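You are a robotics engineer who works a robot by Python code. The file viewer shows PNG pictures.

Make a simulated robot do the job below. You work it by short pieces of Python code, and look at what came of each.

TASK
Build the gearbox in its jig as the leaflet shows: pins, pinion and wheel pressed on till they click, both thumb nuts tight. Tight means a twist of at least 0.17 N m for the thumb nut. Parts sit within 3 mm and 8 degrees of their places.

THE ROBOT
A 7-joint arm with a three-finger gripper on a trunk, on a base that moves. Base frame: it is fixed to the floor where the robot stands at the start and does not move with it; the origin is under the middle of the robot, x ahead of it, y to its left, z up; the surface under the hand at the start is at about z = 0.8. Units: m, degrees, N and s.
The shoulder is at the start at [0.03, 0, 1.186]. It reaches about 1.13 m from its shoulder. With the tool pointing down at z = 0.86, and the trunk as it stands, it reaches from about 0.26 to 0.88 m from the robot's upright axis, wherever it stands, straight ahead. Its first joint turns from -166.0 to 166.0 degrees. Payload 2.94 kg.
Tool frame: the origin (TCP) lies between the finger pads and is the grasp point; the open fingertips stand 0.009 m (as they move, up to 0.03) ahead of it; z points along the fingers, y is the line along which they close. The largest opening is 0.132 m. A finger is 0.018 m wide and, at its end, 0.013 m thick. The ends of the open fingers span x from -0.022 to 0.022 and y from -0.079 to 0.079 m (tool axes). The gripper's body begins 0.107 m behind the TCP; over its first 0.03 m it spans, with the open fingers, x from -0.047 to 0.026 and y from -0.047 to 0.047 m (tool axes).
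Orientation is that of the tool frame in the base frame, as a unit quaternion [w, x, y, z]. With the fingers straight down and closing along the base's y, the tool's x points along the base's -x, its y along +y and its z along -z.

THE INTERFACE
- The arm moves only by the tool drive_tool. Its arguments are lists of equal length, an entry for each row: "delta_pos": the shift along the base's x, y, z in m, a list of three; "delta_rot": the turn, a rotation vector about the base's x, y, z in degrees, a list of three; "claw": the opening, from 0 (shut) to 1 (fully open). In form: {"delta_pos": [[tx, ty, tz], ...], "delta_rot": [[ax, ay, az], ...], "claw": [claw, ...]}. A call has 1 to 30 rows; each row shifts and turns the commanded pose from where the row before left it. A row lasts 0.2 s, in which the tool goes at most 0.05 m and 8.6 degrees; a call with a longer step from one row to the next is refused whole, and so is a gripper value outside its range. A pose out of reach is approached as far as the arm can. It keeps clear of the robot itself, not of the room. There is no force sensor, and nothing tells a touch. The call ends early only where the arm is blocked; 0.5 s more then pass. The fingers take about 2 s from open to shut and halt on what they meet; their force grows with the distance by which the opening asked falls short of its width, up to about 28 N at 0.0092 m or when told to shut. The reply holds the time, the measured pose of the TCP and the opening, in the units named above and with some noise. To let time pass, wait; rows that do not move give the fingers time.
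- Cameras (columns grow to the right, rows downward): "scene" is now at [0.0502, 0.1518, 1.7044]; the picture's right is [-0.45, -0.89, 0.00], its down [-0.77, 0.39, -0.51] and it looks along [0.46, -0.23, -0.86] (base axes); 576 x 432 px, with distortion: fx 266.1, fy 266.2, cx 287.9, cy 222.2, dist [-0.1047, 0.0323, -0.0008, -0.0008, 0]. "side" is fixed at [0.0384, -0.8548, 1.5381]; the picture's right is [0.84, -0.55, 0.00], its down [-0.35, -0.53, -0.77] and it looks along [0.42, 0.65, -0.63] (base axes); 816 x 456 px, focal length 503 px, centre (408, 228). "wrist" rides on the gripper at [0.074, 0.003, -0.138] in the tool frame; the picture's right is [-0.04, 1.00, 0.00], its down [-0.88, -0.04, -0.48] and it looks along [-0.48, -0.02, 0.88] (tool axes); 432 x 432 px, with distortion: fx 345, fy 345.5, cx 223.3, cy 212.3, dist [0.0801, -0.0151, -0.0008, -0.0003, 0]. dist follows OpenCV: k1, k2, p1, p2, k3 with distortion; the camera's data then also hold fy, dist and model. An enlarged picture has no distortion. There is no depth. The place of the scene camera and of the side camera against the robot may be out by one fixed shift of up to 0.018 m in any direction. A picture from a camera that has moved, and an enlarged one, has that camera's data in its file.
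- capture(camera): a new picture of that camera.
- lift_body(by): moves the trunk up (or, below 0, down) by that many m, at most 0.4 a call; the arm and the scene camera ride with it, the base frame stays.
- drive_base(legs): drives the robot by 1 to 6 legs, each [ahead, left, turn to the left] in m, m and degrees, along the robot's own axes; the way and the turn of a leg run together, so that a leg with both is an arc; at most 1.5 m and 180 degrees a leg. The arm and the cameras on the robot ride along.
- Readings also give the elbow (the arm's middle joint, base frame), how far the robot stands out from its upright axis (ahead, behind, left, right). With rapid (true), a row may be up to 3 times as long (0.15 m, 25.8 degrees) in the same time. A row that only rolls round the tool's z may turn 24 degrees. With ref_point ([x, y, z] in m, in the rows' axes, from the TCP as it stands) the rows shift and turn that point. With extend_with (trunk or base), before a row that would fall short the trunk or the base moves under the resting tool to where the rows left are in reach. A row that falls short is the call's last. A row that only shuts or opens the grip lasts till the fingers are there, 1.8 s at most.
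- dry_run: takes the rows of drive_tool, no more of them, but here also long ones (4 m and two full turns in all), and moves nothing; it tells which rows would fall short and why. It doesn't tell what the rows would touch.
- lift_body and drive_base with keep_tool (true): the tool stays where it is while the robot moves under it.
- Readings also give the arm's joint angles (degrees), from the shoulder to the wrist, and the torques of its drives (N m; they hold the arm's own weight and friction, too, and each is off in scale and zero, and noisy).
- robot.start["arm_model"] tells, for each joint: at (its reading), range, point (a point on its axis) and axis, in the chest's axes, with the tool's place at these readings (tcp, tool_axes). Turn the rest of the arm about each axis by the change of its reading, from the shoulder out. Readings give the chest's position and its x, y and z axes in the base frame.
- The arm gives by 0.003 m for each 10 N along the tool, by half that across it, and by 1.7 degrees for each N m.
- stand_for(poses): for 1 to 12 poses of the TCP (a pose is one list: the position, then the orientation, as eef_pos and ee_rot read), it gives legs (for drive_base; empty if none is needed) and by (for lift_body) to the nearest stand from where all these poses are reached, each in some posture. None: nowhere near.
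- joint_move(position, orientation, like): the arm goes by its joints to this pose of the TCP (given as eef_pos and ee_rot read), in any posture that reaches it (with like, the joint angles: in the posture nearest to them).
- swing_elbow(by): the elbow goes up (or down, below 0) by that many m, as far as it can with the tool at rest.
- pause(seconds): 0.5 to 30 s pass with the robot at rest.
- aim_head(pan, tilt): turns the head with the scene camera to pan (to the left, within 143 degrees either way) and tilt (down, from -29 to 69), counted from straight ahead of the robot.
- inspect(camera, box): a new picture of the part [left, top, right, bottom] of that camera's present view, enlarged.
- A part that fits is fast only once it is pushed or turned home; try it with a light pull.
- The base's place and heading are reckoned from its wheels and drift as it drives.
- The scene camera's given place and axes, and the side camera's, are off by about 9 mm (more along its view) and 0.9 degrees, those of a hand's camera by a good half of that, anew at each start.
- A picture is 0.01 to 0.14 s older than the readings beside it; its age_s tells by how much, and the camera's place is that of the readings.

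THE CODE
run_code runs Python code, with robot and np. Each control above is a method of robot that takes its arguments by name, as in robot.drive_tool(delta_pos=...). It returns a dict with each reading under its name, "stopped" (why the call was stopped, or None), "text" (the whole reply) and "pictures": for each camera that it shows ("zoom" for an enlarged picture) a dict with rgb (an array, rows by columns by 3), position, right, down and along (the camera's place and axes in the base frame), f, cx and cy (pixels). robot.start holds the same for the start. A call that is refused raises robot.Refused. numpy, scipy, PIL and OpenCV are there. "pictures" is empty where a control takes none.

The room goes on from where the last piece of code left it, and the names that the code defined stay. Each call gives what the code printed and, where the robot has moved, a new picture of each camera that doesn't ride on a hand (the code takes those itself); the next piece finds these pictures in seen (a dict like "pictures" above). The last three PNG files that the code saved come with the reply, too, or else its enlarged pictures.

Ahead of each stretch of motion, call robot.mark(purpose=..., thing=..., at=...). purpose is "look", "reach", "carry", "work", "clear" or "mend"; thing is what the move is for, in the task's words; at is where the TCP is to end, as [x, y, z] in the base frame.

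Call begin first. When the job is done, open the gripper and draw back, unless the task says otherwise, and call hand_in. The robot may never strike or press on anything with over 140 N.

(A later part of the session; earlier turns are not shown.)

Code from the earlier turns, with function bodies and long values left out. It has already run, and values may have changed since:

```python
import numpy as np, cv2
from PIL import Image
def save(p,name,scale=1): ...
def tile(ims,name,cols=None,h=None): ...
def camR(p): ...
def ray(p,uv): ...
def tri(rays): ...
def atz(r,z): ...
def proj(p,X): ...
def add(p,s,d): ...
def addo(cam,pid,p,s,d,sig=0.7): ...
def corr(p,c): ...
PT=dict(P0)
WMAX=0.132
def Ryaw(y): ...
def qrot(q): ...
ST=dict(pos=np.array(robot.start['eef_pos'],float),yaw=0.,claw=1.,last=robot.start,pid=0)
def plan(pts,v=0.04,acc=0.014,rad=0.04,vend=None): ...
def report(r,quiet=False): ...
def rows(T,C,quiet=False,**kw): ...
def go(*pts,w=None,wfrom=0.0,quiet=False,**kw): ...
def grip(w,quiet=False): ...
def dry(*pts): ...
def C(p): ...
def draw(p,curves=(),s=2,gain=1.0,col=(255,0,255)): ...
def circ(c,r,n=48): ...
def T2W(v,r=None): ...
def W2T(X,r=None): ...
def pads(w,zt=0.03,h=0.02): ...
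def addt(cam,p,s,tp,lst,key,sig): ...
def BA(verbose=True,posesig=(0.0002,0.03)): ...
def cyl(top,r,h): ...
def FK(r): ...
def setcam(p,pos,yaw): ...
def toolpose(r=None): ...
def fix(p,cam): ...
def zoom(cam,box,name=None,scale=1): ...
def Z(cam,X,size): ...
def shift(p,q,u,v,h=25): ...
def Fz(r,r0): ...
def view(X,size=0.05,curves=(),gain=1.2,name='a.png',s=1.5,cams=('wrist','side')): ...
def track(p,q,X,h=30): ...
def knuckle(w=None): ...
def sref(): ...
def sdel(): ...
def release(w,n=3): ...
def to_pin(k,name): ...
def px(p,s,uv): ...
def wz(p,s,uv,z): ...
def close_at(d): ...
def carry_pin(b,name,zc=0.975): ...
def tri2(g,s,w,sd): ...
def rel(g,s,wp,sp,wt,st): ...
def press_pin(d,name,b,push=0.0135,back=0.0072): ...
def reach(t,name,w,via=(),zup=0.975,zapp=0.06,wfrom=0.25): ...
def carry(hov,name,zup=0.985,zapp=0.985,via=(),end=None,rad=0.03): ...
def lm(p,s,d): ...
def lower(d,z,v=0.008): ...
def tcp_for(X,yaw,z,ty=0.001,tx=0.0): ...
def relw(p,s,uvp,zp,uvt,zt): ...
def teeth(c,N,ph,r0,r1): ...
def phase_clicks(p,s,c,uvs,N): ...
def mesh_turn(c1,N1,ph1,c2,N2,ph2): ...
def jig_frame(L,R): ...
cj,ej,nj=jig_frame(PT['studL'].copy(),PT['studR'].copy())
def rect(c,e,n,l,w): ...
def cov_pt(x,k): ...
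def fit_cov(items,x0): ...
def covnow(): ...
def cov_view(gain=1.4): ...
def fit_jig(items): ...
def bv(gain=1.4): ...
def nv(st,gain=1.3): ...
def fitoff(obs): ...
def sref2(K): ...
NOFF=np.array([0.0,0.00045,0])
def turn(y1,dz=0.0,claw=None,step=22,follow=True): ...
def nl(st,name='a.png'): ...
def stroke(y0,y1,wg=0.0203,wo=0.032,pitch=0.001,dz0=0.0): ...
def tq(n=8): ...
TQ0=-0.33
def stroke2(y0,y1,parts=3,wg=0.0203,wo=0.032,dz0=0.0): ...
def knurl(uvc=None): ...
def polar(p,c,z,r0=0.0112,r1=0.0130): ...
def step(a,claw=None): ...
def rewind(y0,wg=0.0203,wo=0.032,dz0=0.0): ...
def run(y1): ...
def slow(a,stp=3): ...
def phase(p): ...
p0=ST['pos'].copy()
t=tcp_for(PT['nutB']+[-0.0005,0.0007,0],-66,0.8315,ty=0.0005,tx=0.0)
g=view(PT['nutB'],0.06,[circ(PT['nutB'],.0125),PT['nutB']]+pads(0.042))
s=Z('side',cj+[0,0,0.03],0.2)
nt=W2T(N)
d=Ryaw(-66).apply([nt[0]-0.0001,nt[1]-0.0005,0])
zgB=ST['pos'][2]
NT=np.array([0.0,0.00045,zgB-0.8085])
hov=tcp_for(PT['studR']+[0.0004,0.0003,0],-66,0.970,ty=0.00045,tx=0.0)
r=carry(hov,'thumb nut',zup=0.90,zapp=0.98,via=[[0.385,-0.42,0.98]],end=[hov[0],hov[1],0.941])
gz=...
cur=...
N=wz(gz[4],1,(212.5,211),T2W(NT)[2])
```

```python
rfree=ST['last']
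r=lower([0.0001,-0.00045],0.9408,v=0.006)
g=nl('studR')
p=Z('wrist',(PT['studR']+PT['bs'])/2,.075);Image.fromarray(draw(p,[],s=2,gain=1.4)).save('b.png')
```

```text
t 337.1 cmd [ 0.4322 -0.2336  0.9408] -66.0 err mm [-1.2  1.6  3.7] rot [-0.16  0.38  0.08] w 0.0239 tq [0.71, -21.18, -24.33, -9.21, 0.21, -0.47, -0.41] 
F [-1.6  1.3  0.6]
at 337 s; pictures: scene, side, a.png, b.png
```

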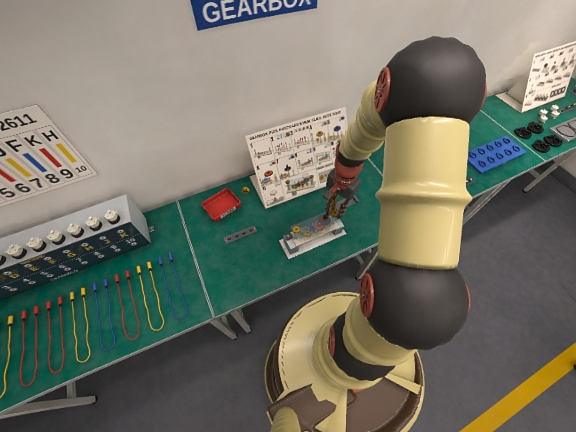

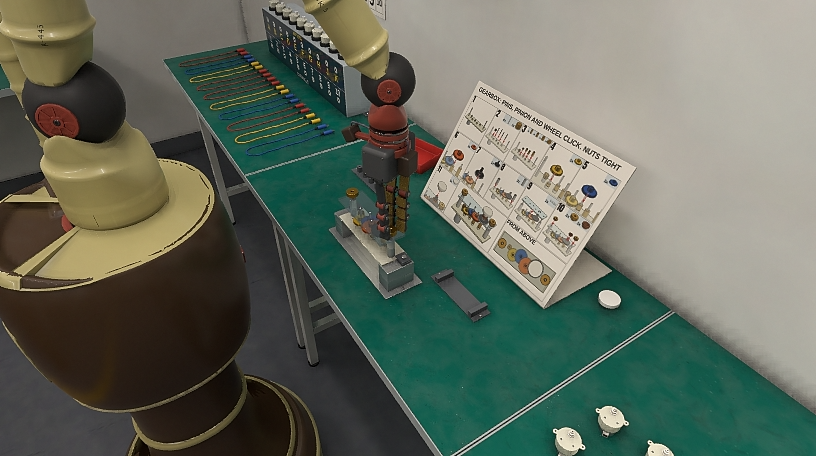

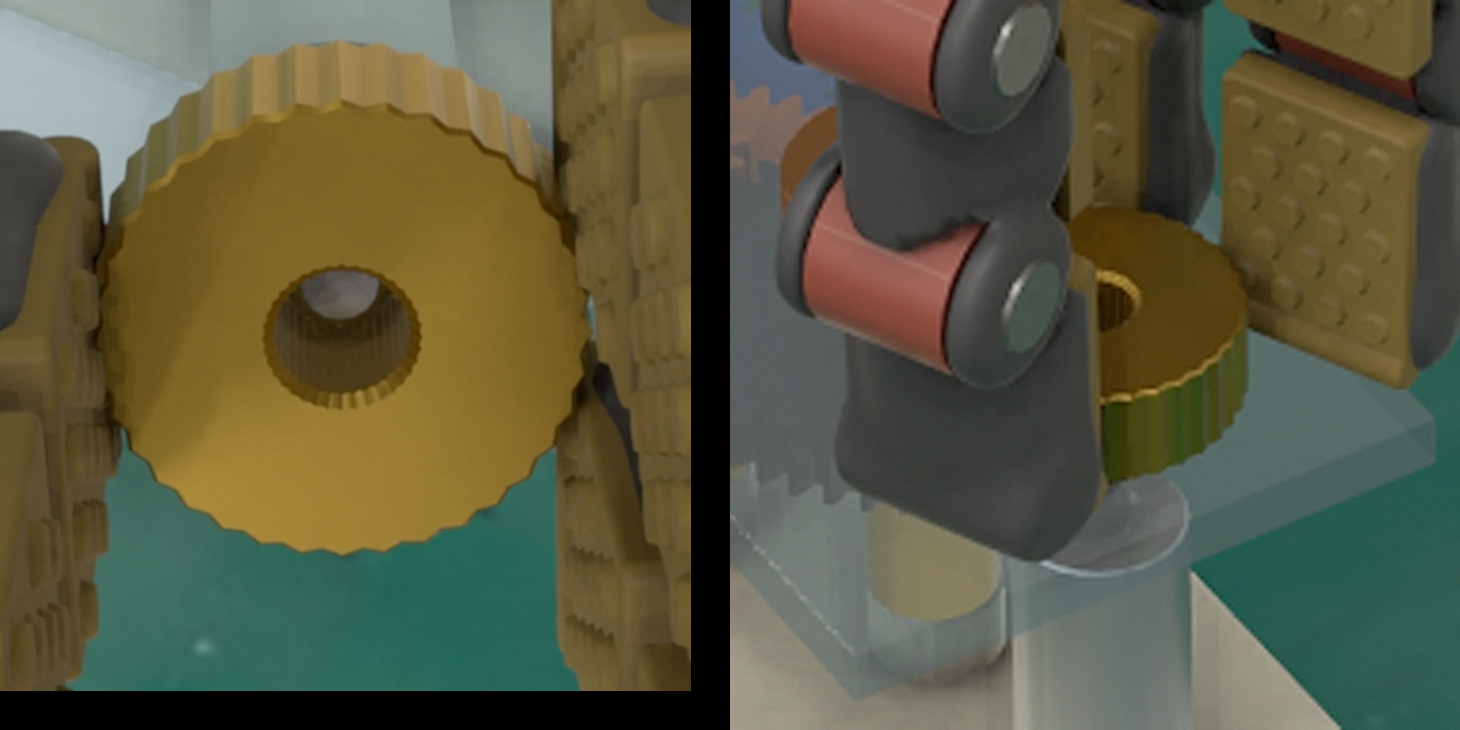

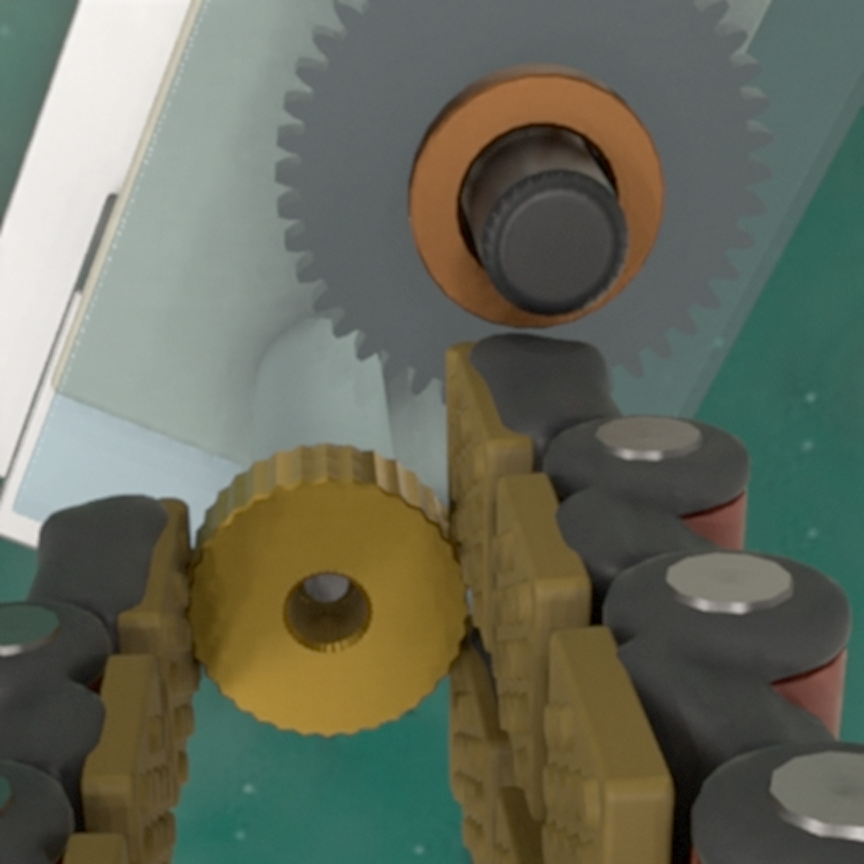

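```python
AX=ST['pos']+Ryaw(ST['yaw']).apply(NOFF)+np.array([-0.0002,0.0001,0]);print(AX)
robot.mark(purpose='work',thing='thumb nut',at=[float(AX[0]),float(AX[1]),0.9375])
def arc(y0,y1,z0,z1,n=6,prof=None):
    f=np.cumsum(prof)/np.sum(prof) if prof is not None else np.linspace(0,1,n+1)[1:]
    T=[]
    for a in f:
        y=y0+a*(y1-y0);o=Ryaw(y).apply(NOFF);T.append([AX[0]-o[0],AX[1]-o[1],z0+a*(z1-z0),y])
    return T
PROF=[14,22,23,23,22,18,10]
T=[[ST['pos'][0]-0.0001,ST['pos'][1],0.9400,-66]]+arc(-66,-198,0.9400,0.9396,prof=PROF)
r=rows(T,[0]*len(T));print(Fz(r,rfree),r['joint angles'])
g=nl('studR')
p=Z('wrist',(PT['studR']+PT['bs'])/2,.075);s=Z('side',(PT['studR']+PT['bs'])/2,.08);tile([draw(p,[],s=1.6,gain=1.4),draw(s,[],s=1.6,gain=1.4)],'b.png')
```

```text
[ 0.4324 -0.2333  0.9408]
t 339.2 cmd [ 0.4326 -0.2329  0.9396] -198.0 err mm [-2.3  2.3  4.9] rot [ 0.15  0.21 -0.42] w 0.0239 tq [-0.05, -21.1, -23.76, -9.32, -0.17, -1.05, -0.28] 
[-3.3  2.3  3.2] [30.1, 5.7, 38.5, 104.1, 0.2, 31.6, 168.0]
at 339 s; pictures: scene, side, a.png, b.png
```

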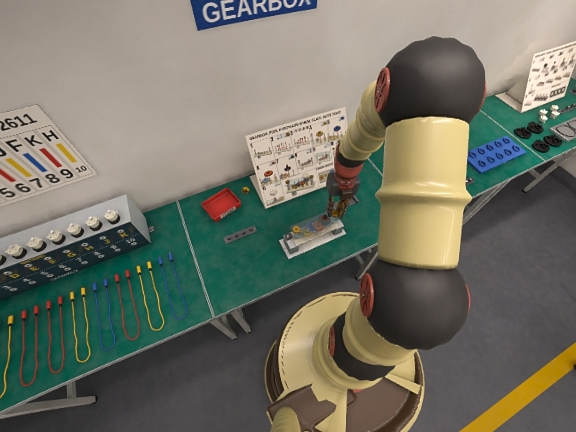

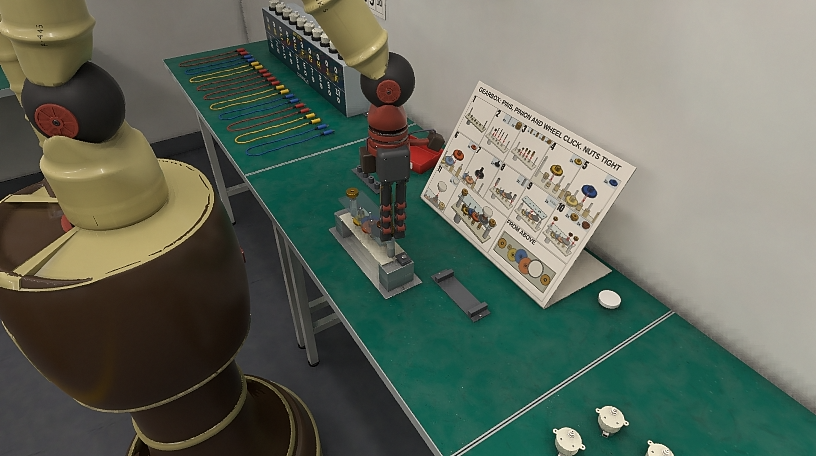

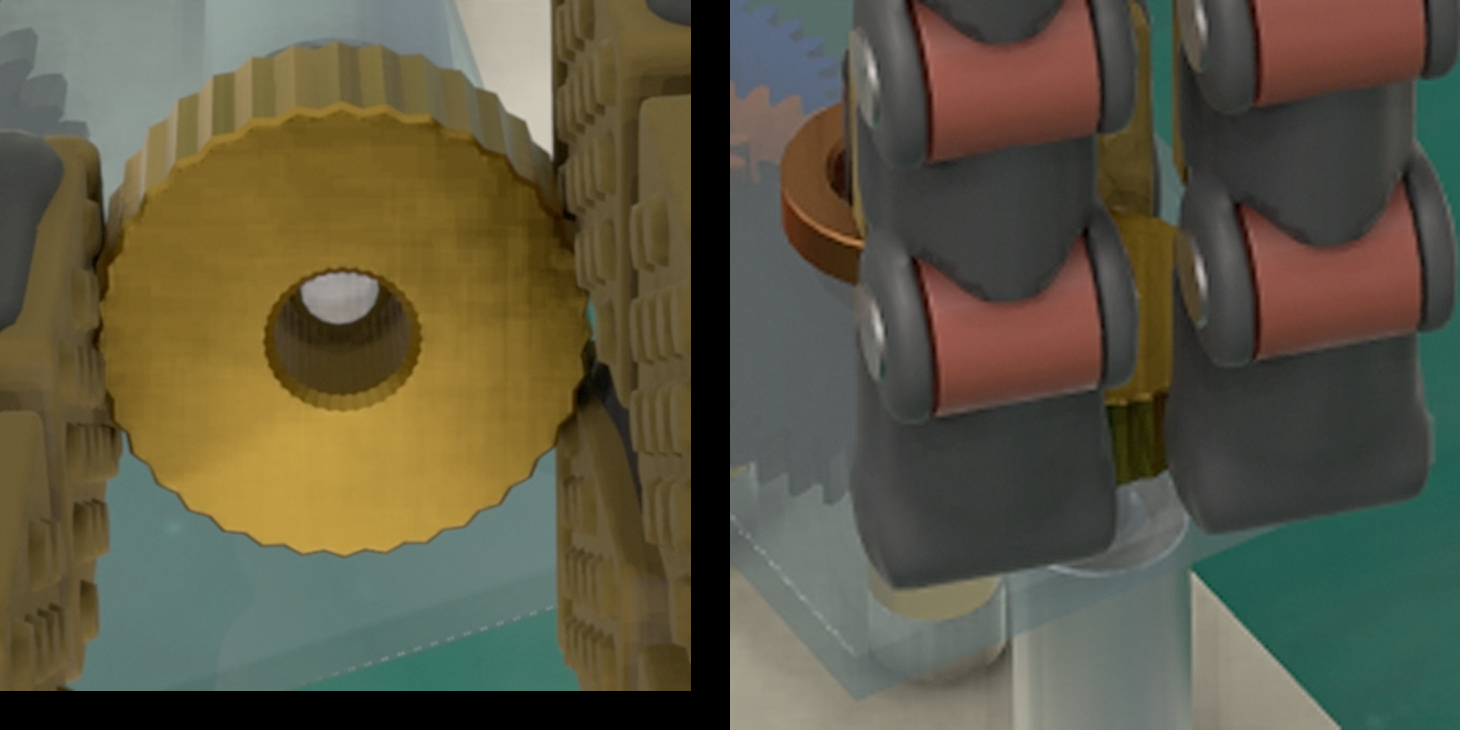

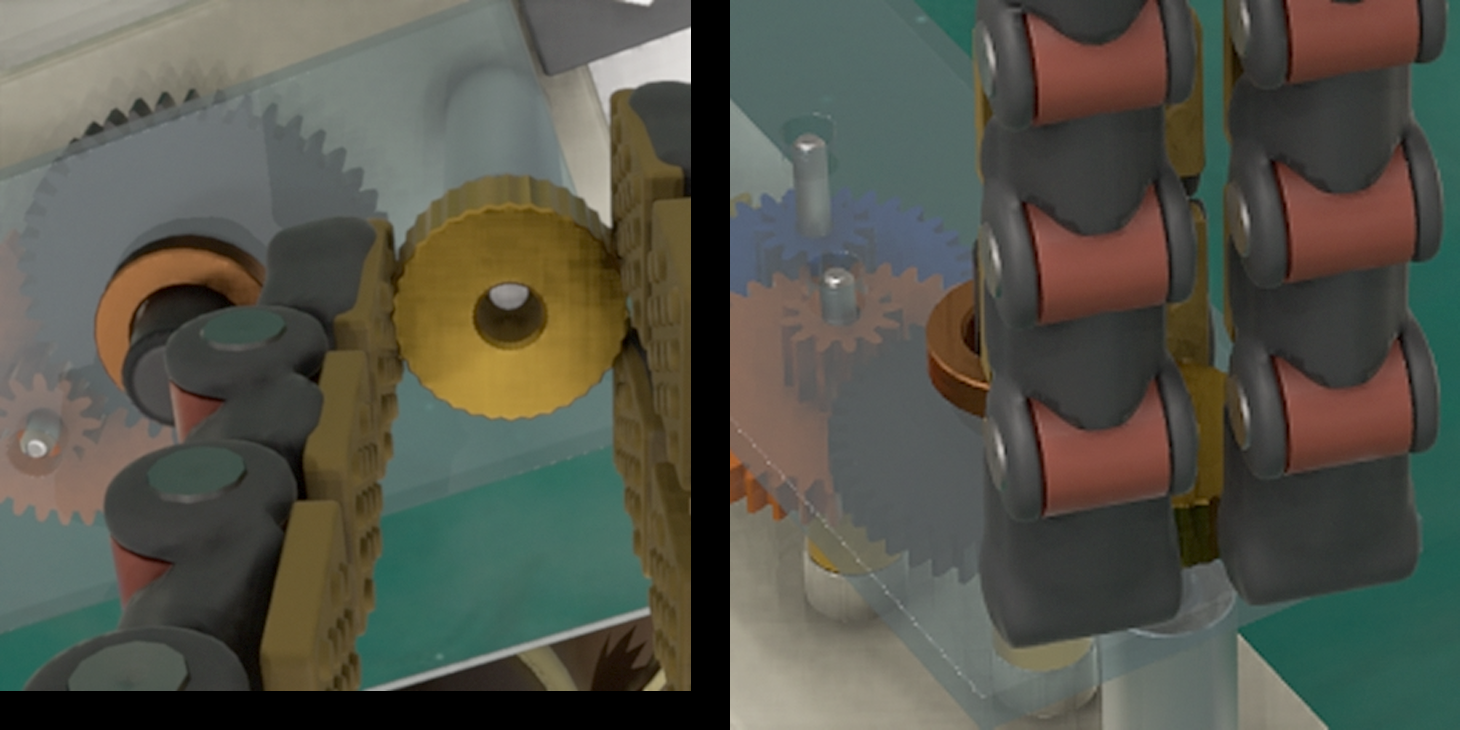

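```python
AX=AX+np.array([-0.00025,0.00015,0])
NST=1
def short_stroke(wo=0.028,wg=0.0145,up=0.00018):
    global NST
    z=ST['pos'][2];here=[*ST['pos'],ST['yaw']]
    back=arc(ST['yaw'],-66,z,z+up,prof=PROF);fw=arc(-66,-198,z+up,z+up-0.00037,prof=PROF)
    T=[here]+back+[back[-1]]+fw;Cc=[wo/WMAX]*(1+len(back))+[wg/WMAX]*(1+len(fw))
    r=rows(T,Cc);NST+=1;print(NST,'F',Fz(r,rfree),'twist',round(r['joint torques'][6]-TQ0,2));return r
sb0=Z('side',PT['bs'],.05)
r=short_stroke(up=0.0005)
g=nl('studR')
```

```text
t 344.0 cmd [ 0.4323 -0.2327  0.9397] -198.0 err mm [-2.7  2.   3. ] rot [ 0.18  0.43 -0.42] w 0.0239 tq [-0.03, -22.13, -25.28, -9.36, 0.13, -0.82, -0.34] 
2 F [-2.9  1.2 -0.1] twist -0.01
at 344 s; pictures: scene, side, a.png
```

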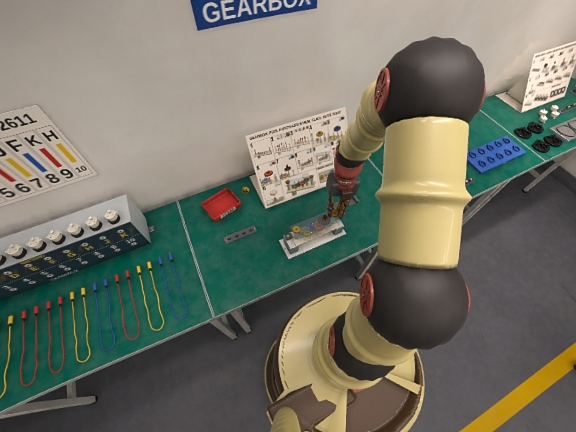

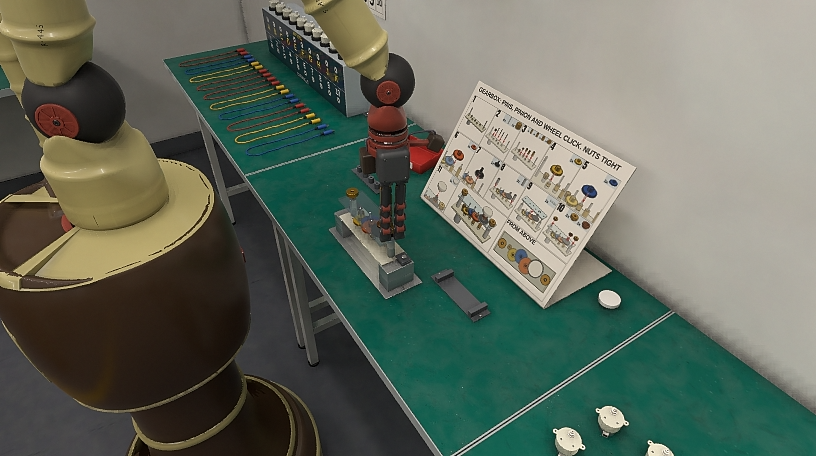

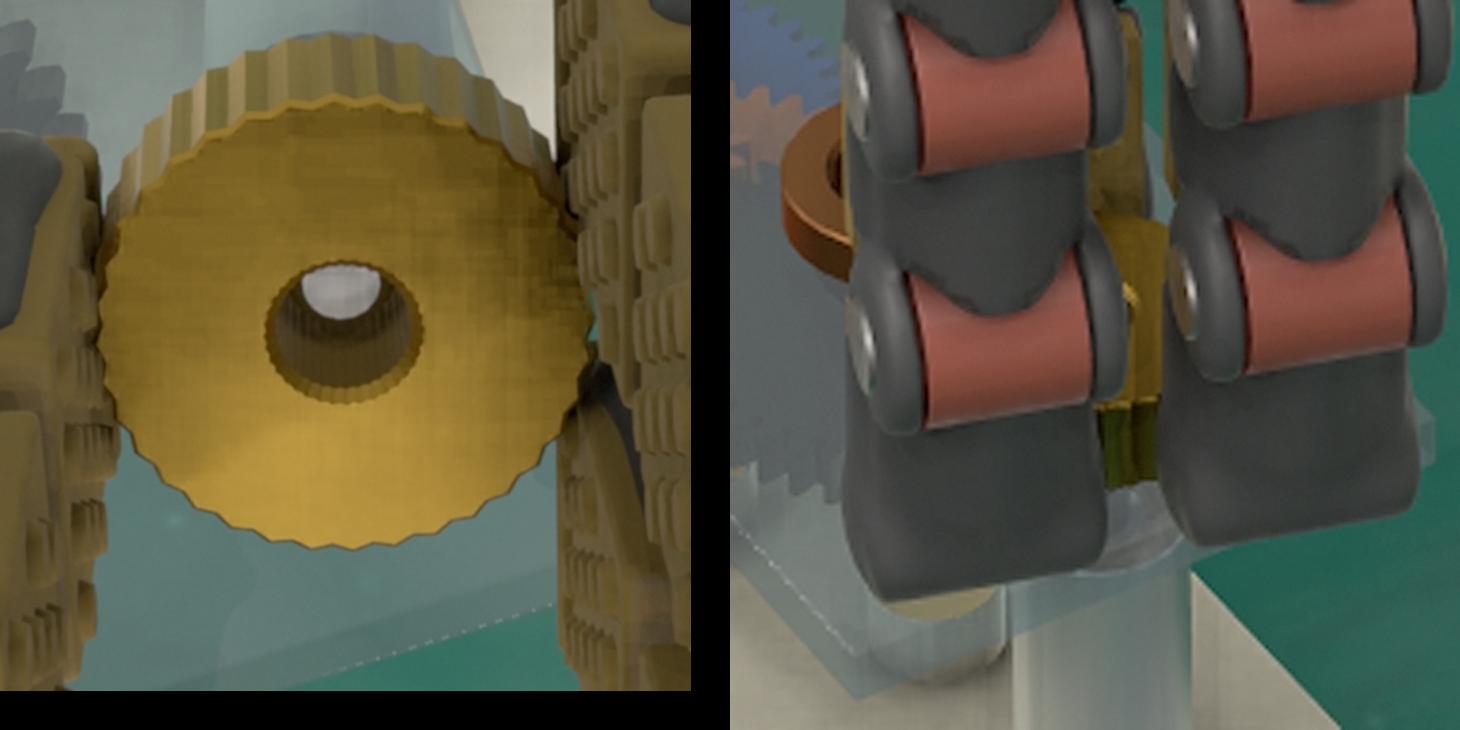

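```python
AX=AX+np.array([-0.00015,0.0003,0])
for i in range(4):
    r=short_stroke()
    if np.linalg.norm(Fz(r,rfree))>9: break
g=nl('studR')
```

```text
t 349.2 cmd [ 0.4322 -0.2324  0.9395] -198.0 err mm [-1.8  1.6  3.7] rot [ 0.26  0.19 -0.42] w 0.0239 tq [-0.35, -20.54, -23.43, -9.11, 0.17, -0.78, -0.37] 
3 F [-3.2  0.7  3.2] twist -0.04
t 354.3 cmd [ 0.4322 -0.2324  0.9393] -198.0 err mm [-0.8  1.8  3.5] rot [ 0.17  0.32 -0.3 ] w 0.0239 tq [-0.48, -20.82, -23.49, -9.05, 0.18, -0.8, -0.28] 
4 F [-3.3  0.5  3. ] twist 0.05
t 359.3 cmd [ 0.4322 -0.2324  0.9392] -198.0 err mm [-2.3  3.4  3.7] rot [ 0.17  0.32 -0.42] w 0.0239 tq [-1.53, -20.44, -23.93, -9.18, 0.41, -0.69, -0.25] 
5 F [-4.1 -1.4  2.6] twist 0.08
t 364.4 cmd [ 0.4322 -0.2324  0.939 ] -198.0 err mm [-2.3  1.5  2.1] rot [ 0.02  0.11 -0.3 ] w 0.0237 tq [-1.41, -21.47, -24.47, -8.94, 0.48, -0.3, -0.35] 
6 F [-2.8 -2.2 -0.3] twist -0.02
at 364 s; pictures: scene, side, a.png
```

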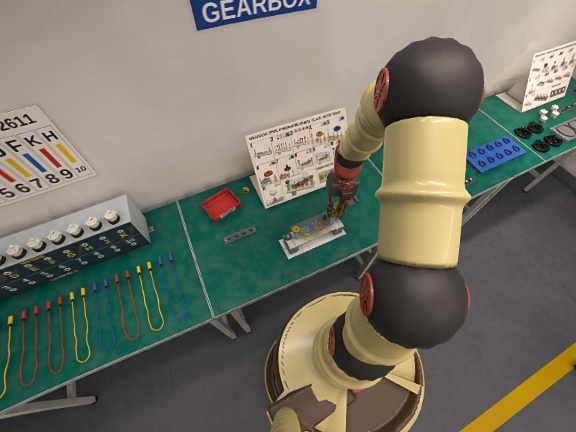

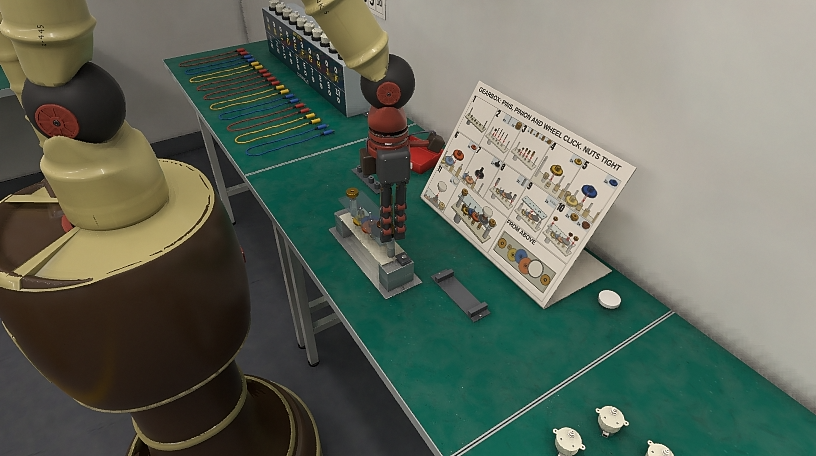

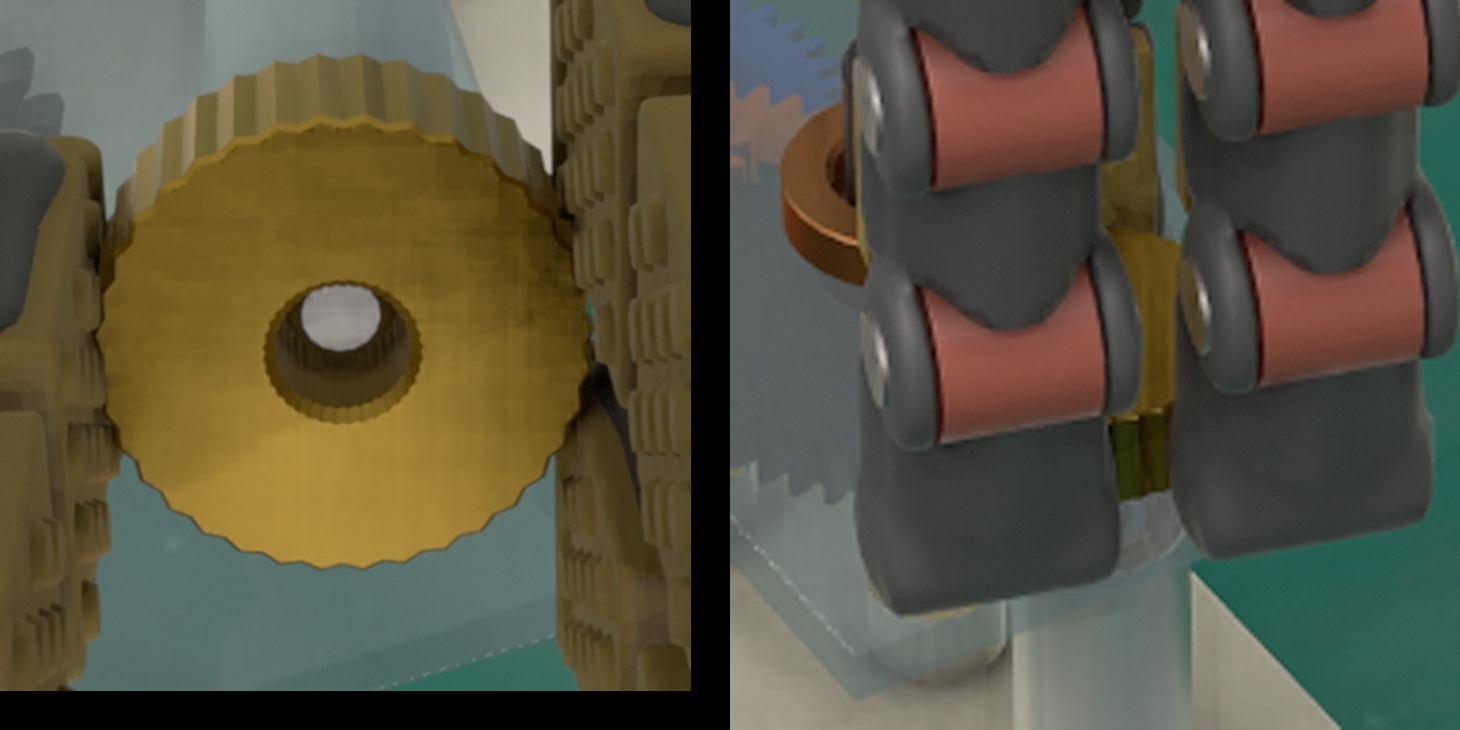

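```python
AX=AX+np.array([-0.0002,-0.0001,0])
for i in range(5):
    r=short_stroke(up=0.00015)
    if np.linalg.norm(Fz(r,rfree))>9: break
g=nl('studR')
```

```text
t 369.4 cmd [ 0.432  -0.2325  0.9387] -198.0 err mm [0.  1.8 1.8] rot [ 0.1  -0.13 -0.53] w 0.024 tq [0.7, -19.91, -21.37, -5.81, 0.06, 0.88, -0.28] 
7 F [ 3.  -1.   1.4] twist 0.05
t 374.6 cmd [ 0.432  -0.2325  0.9385] -198.0 err mm [-2.   2.2  0.7] rot [ 0.    0.   -0.42] w 0.024 tq [-1.83, -19.67, -23.01, -8.01, 0.41, -0.03, -0.37] 
8 F [-2.3 -2.9  2.4] twist -0.04
t 379.8 cmd [ 0.432  -0.2325  0.9383] -198.0 err mm [-1.5  2.2  0.8] rot [ 0.19 -0.26 -0.06] w 0.024 tq [0.17, -19.54, -22.45, -7.98, 0.22, 0.12, -0.31] 
9 F [-0.2 -0.4  2.6] twist 0.02
t 384.9 cmd [ 0.432  -0.2325  0.9381] -198.0 err mm [-1.7  0.7  0.8] rot [ 0.23 -0.04 -0.19] w 0.024 tq [0.22, -21.45, -24.19, -8.68, -0.09, 0.1, -0.38] 
10 F [ 0.3  0.4 -1.3] twist -0.05
t 389.9 cmd [ 0.432  -0.2325  0.9379] -198.0 err mm [-1.9  0.8  1.5] rot [ 0.    0.   -0.06] w 0.0235 tq [-1.04, -20.23, -22.45, -7.86, 0.55, 0.06, -0.19] 
11 F [-1.6 -2.6  2.1] twist 0.14
at 390 s; pictures: scene, side, a.png
```

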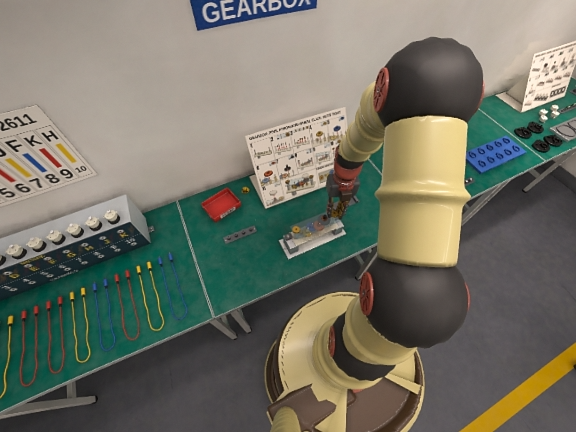

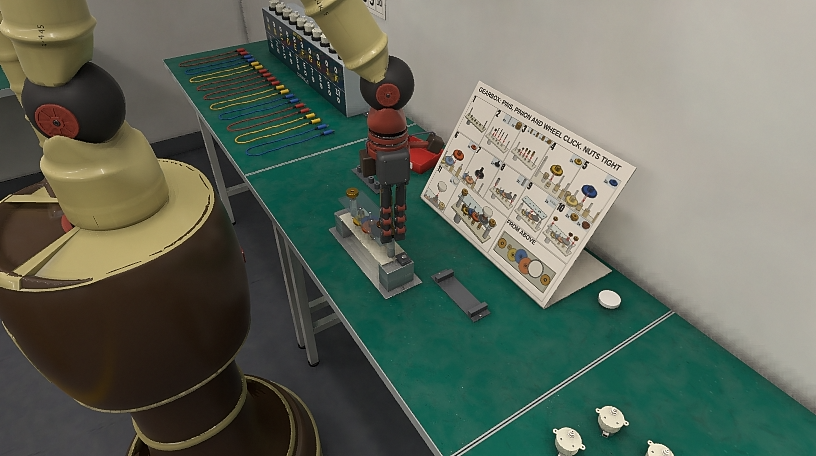

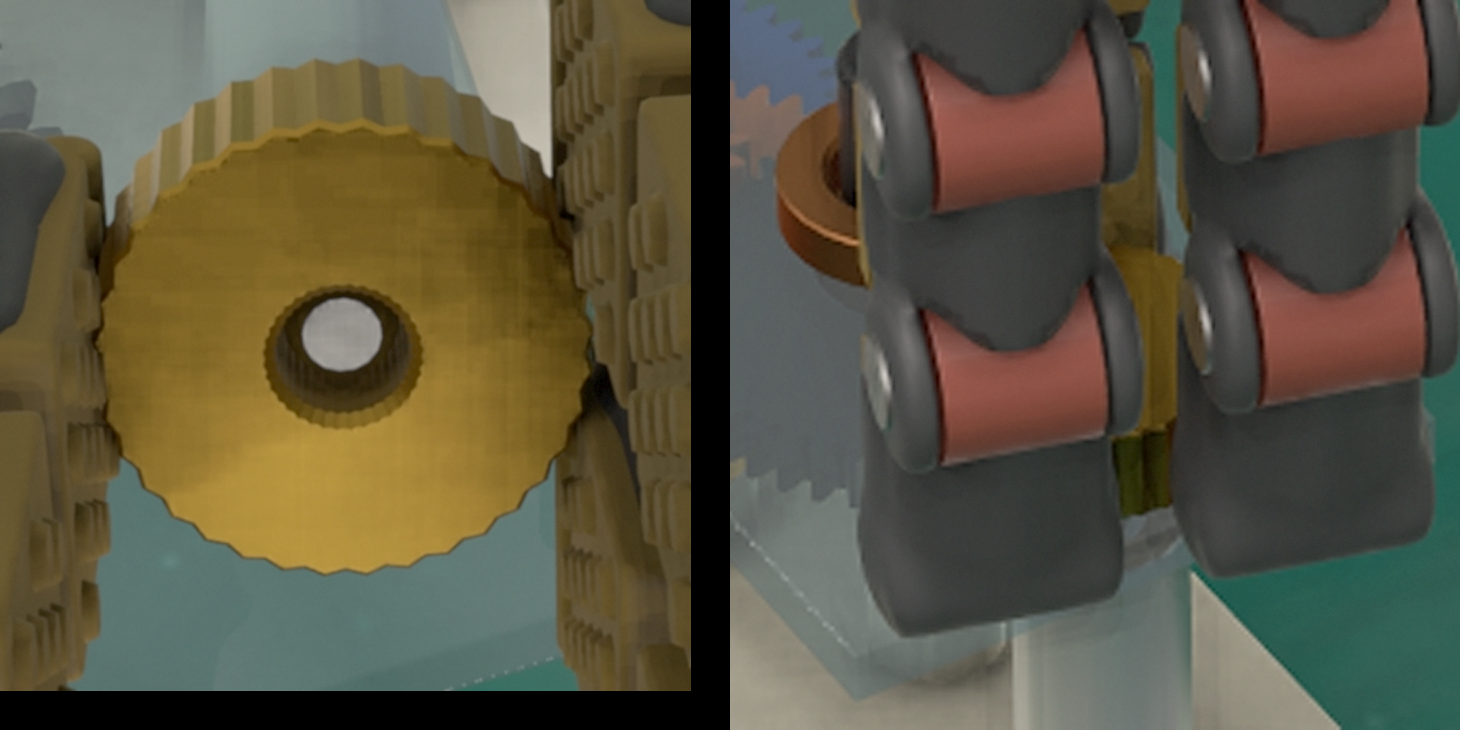

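```python
z=ST['pos'][2];here=[*ST['pos'],ST['yaw']]
back=arc(ST['yaw'],-85,z+0.0008,z+0.0002,prof=[14,22,23,23,20,11])
T=[here]+back+[back[-1]];ra=rows(T,[0.028/WMAX]*(1+len(back))+[0])
KS=[knurl()];TW=[]
for i in range(8):
    r=turn(ST['yaw']-4,step=2);TW.append(r['joint torques'][6]-TQ0);KS.append(knurl())
    if sum(np.array(TW)>0.27)>=2: break
print(np.round(TW,2))
tile([draw(k,[],s=1,gain=1.4) for k in KS],'a.png',cols=3)
```

```text
t 393.1 cmd [ 0.4314 -0.233   0.9381] -85.0 err mm [-2.4  1.7  0.4] rot [0.15 0.33 0.19] w 0.0235 tq [0.93, -19.87, -22.45, -7.52, 0.02, 0.25, -0.18] 
t 393.9 cmd [ 0.4314 -0.233   0.9381] -89.0 err mm [-2.4  1.7  0.3] rot [ 0.08  0.08 -0.03] w 0.0235 tq [0.53, -20.12, -22.54, -8.2, 0.21, -0.07, -0.17] 
t 394.6 cmd [ 0.4314 -0.2329  0.9381] -93.0 err mm [-2.4  1.6  0.3] rot [0.   0.16 0.41] w 0.0235 tq [0.48, -20.19, -22.84, -8.11, 0.3, -0.15, -0.04] 
t 395.2 cmd [ 0.4314 -0.2329  0.9381] -97.0 err mm [-2.4  1.7  0.3] rot [0.09 0.08 0.51] w 0.0235 tq [0.68, -19.54, -22.97, -7.99, 0.35, -0.02, -0.18] 
t 395.9 cmd [ 0.4314 -0.2329  0.9381] -101.0 err mm [-2.3  2.1  0.3] rot [0.34 0.13 0.45] w 0.0239 tq [0.69, -20.11, -23.11, -8.63, 0.37, 0.02, -0.09] 
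t 396.6 cmd [ 0.4314 -0.2328  0.9381] -105.0 err mm [-2.4  1.7  0.2] rot [ 0.23 -0.11  0.37] w 0.0239 tq [0.59, -20.27, -23.24, -8.15, 0.21, -0.07, -0.19] 
t 397.3 cmd [ 0.4314 -0.2328  0.9381] -109.0 err mm [-2.5  1.2  0.1] rot [0.35 0.11 0.29] w 0.0239 tq [0.25, -20.63, -23.0, -7.96, 0.42, -0.24, -0.1] 
t 398.1 cmd [ 0.4314 -0.2328  0.9381] -113.0 err mm [-2.4  1.6  0. ] rot [-0.22  0.13  0.25] w 0.0239 tq [0.81, -21.25, -24.2, -8.41, 0.37, -0.1, -0.1] 
t 398.7 cmd [ 0.4314 -0.2328  0.9381] -117.0 err mm [-2.3  1.4  0.1] rot [ 0.16 -0.04  0.34] w 0.0239 tq [1.0, -21.77, -23.11, -7.56, 0.13, 0.36, -0.15] 
[0.16 0.29 0.15 0.24 0.14 0.23 0.23 0.18]
at 399 s; pictures: scene, side, a.png
```

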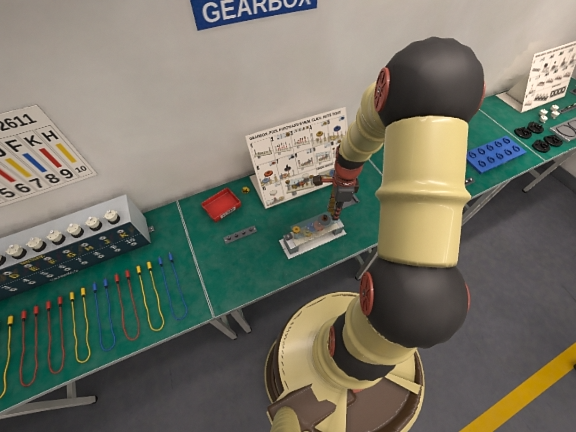

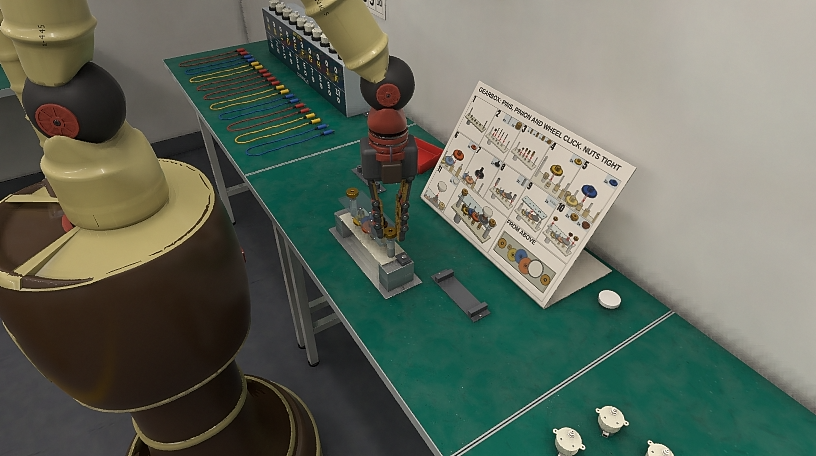

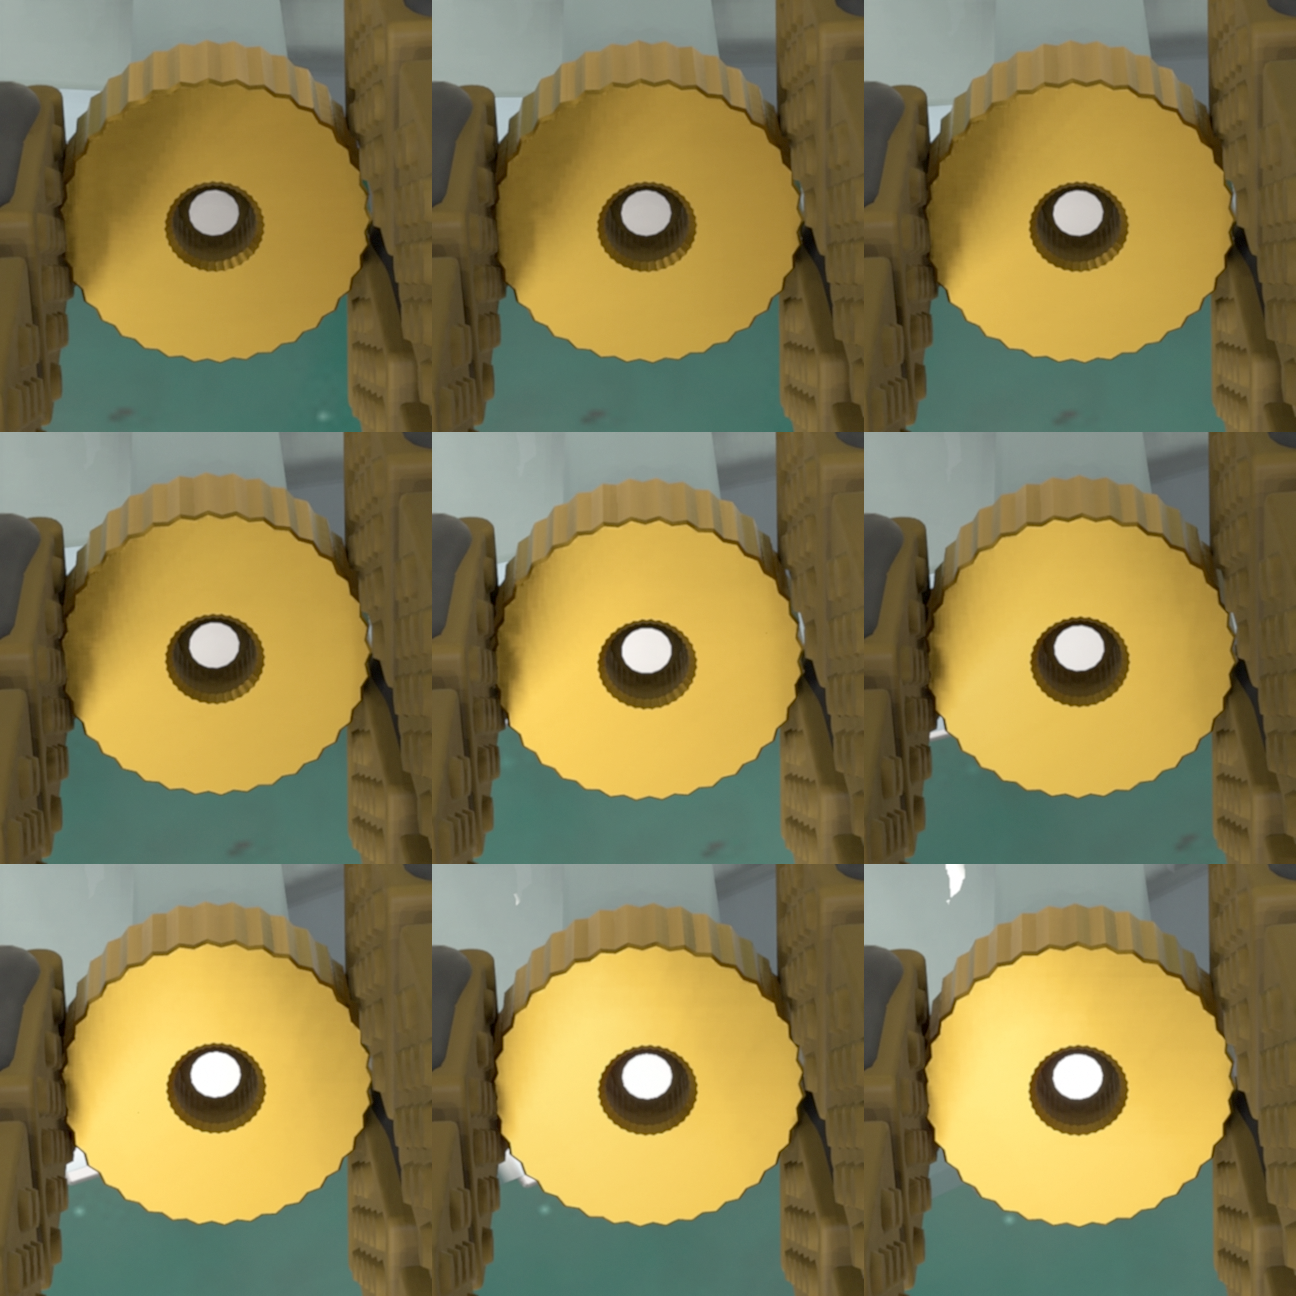

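```python
def kphase(p,ztool):
    # find the nut's rim in the picture, and the knurl's phase in the world
    q=C(p);im=p['rgb'].astype(np.float32);yl=cv2.GaussianBlur((im[...,0]-im[...,2])/(im.sum(2)+30),(0,0),1)
    pos,yaw=p['pose']
    def W(v): return pos+Ryaw(yaw).apply(v)
    a=np.radians(np.arange(135,225.1,0.25));rr=np.linspace(0.0105,0.0145,81)
    P=W(np.stack([np.outer(rr,np.cos(a)),0.00045+np.outer(rr,np.sin(a)),np.full((81,len(a)),ztool)],-1).reshape(-1,3))
    uv=(proj(q,P)-.5).reshape(81,len(a),2).astype(np.float32)
    S=cv2.remap(yl,uv[...,0],uv[...,1],cv2.INTER_LINEAR);G=-np.gradient(S,axis=0);e=rr[G.argmax(0)]
    A=np.c_[np.ones_like(a),np.cos(a),np.sin(a),np.cos(36*a),np.sin(36*a)];c=np.linalg.lstsq(A,e,rcond=None)[0]
    A=np.c_[np.ones_like(a),np.sin(a),np.cos(36*a),np.sin(36*a),(a-np.pi)**2];c=np.linalg.lstsq(A,e,rcond=None)[0]
    ph=np.degrees(np.arctan2(c[3],c[2]))/36+np.degrees(c[1]/0.0125)
    return (ph-yaw)%10,np.hypot(c[2],c[3])*1e3
for k,y in zip(KS,np.arange(-85,-118,-4)):
    k['pose']=(ST['pos'].copy(),float(y));print(y,np.round(kphase(k,0.0205),2))
r=turn(-150,step=17);print('twist',round(r['joint torques'][6]-TQ0,2))
k=knurl();k['pose']=(ST['pos'].copy(),ST['yaw']);print(ST['yaw'],np.round(kphase(k,0.0205),2))
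tile([draw(KS[-1],[],s=1.6,gain=1.4),draw(k,[],s=1.6,gain=1.4)],'a.png')
```

```text
-85 [4.88 0.13]
-89 [8.73 0.14]
-93 [2.68 0.13]
-97 [6.59 0.13]
-101 [7.17 0.13]
-105 [7.65 0.14]
-109 [7.77 0.12]
-113 [8.02 0.12]
-117 [8.68 0.13]
t 399.7 cmd [ 0.4316 -0.2326  0.9381] -150.0 err mm [-2.4  1.3  0.2] rot [-0.14  0.08  0.16] w 0.0239 tq [0.27, -19.87, -22.84, -7.83, 0.2, 0.19, -0.21] 
twist 0.12
-150.0 [3.65 0.11]
at 400 s; pictures: scene, side, a.png
```

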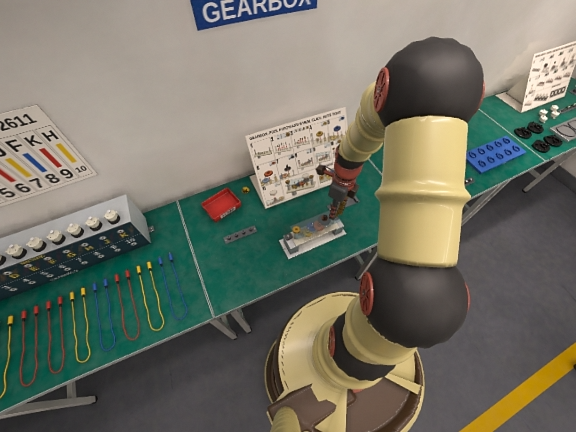

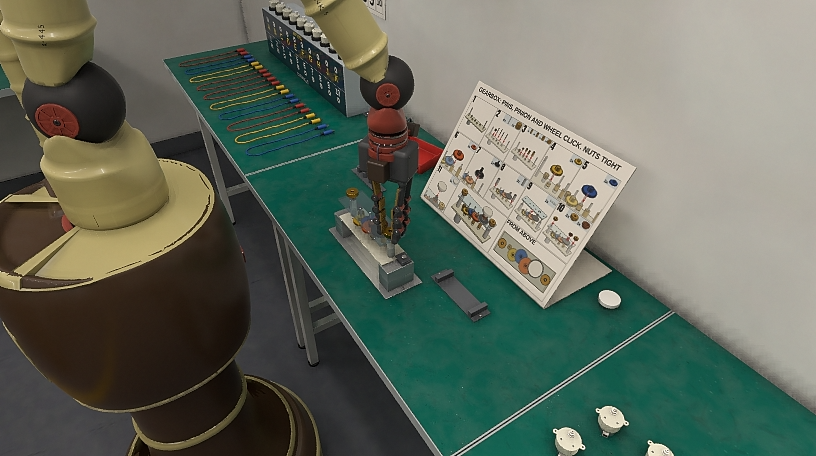

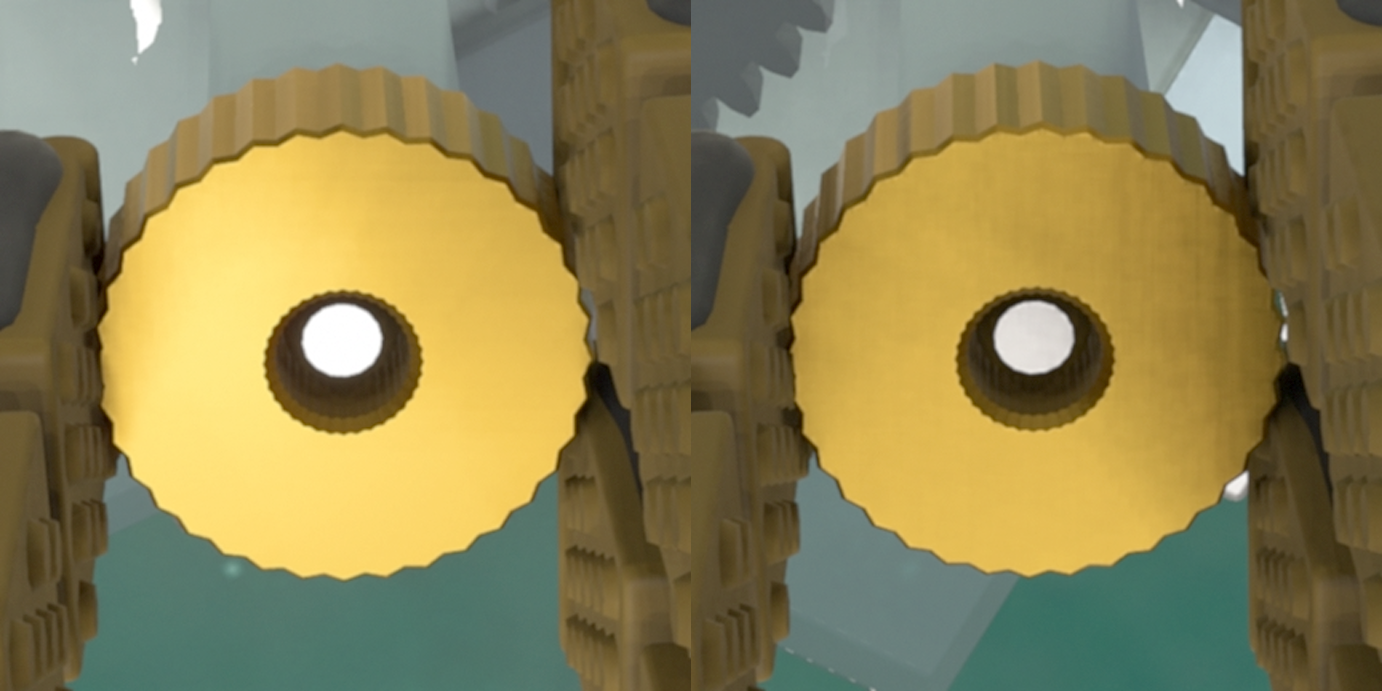

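```python
r=turn(-174,step=12);print('twist',round(r['joint torques'][6]-TQ0,2))
k=knurl();k['pose']=(ST['pos'].copy(),ST['yaw']);print(ST['yaw'],np.round(kphase(k,0.0205),2))
print(r['text'])
g=[Z('side',PT['wheel'],0.25),Z('scene',PT['wheel'],0.25)]
tile([draw(i,[circ(PT['wheel'],.019)],s=1.6,gain=1.2) for i in g],'a.png')
```

```text
t 400.5 cmd [ 0.4318 -0.2325  0.9381] -174.0 err mm [-2.3  1.3  0. ] rot [ 0.23  0.01 -0.04] w 0.0239 tq [0.45, -20.51, -22.76, -7.48, -0.09, 0.9, -0.21] 
twist 0.12
-174.0 [3.45 0.12]
time_s: 400.5
eef_pos: [0.4295, -0.2312, 0.9381]
ee_rot: [-0.002, 0.999, 0.052, 0.0]
gripper_width: 0.0239
joint angles: [30.2, 6.2, 38.4, 104.4, 0.5, 30.8, 143.4]
joint torques: [0.45, -20.51, -22.76, -7.48, -0.09, 0.9, -0.21]
elbow: [0.2103, -0.1047, 1.5389]
joints allow a turn about the tool's z of: [20.0, -310.0]
trunk travel left (down, up): [-0.25, 0.29]
robot x, y, heading: [0.0017, -0.0026, 0.1]
stands out: [0.526, 0.27, 0.271, 0.294]
chest position: [0.0046, -0.0016, 1.1886]
chest axes: [[1.0, 0.0, -0.0038], [0.0, 1.0, 0.0009], [0.0038, -0.0009, 1.0]]
head pan, tilt: [-26.9, 59.0]
at 401 s; pictures: scene, side, a.png
```

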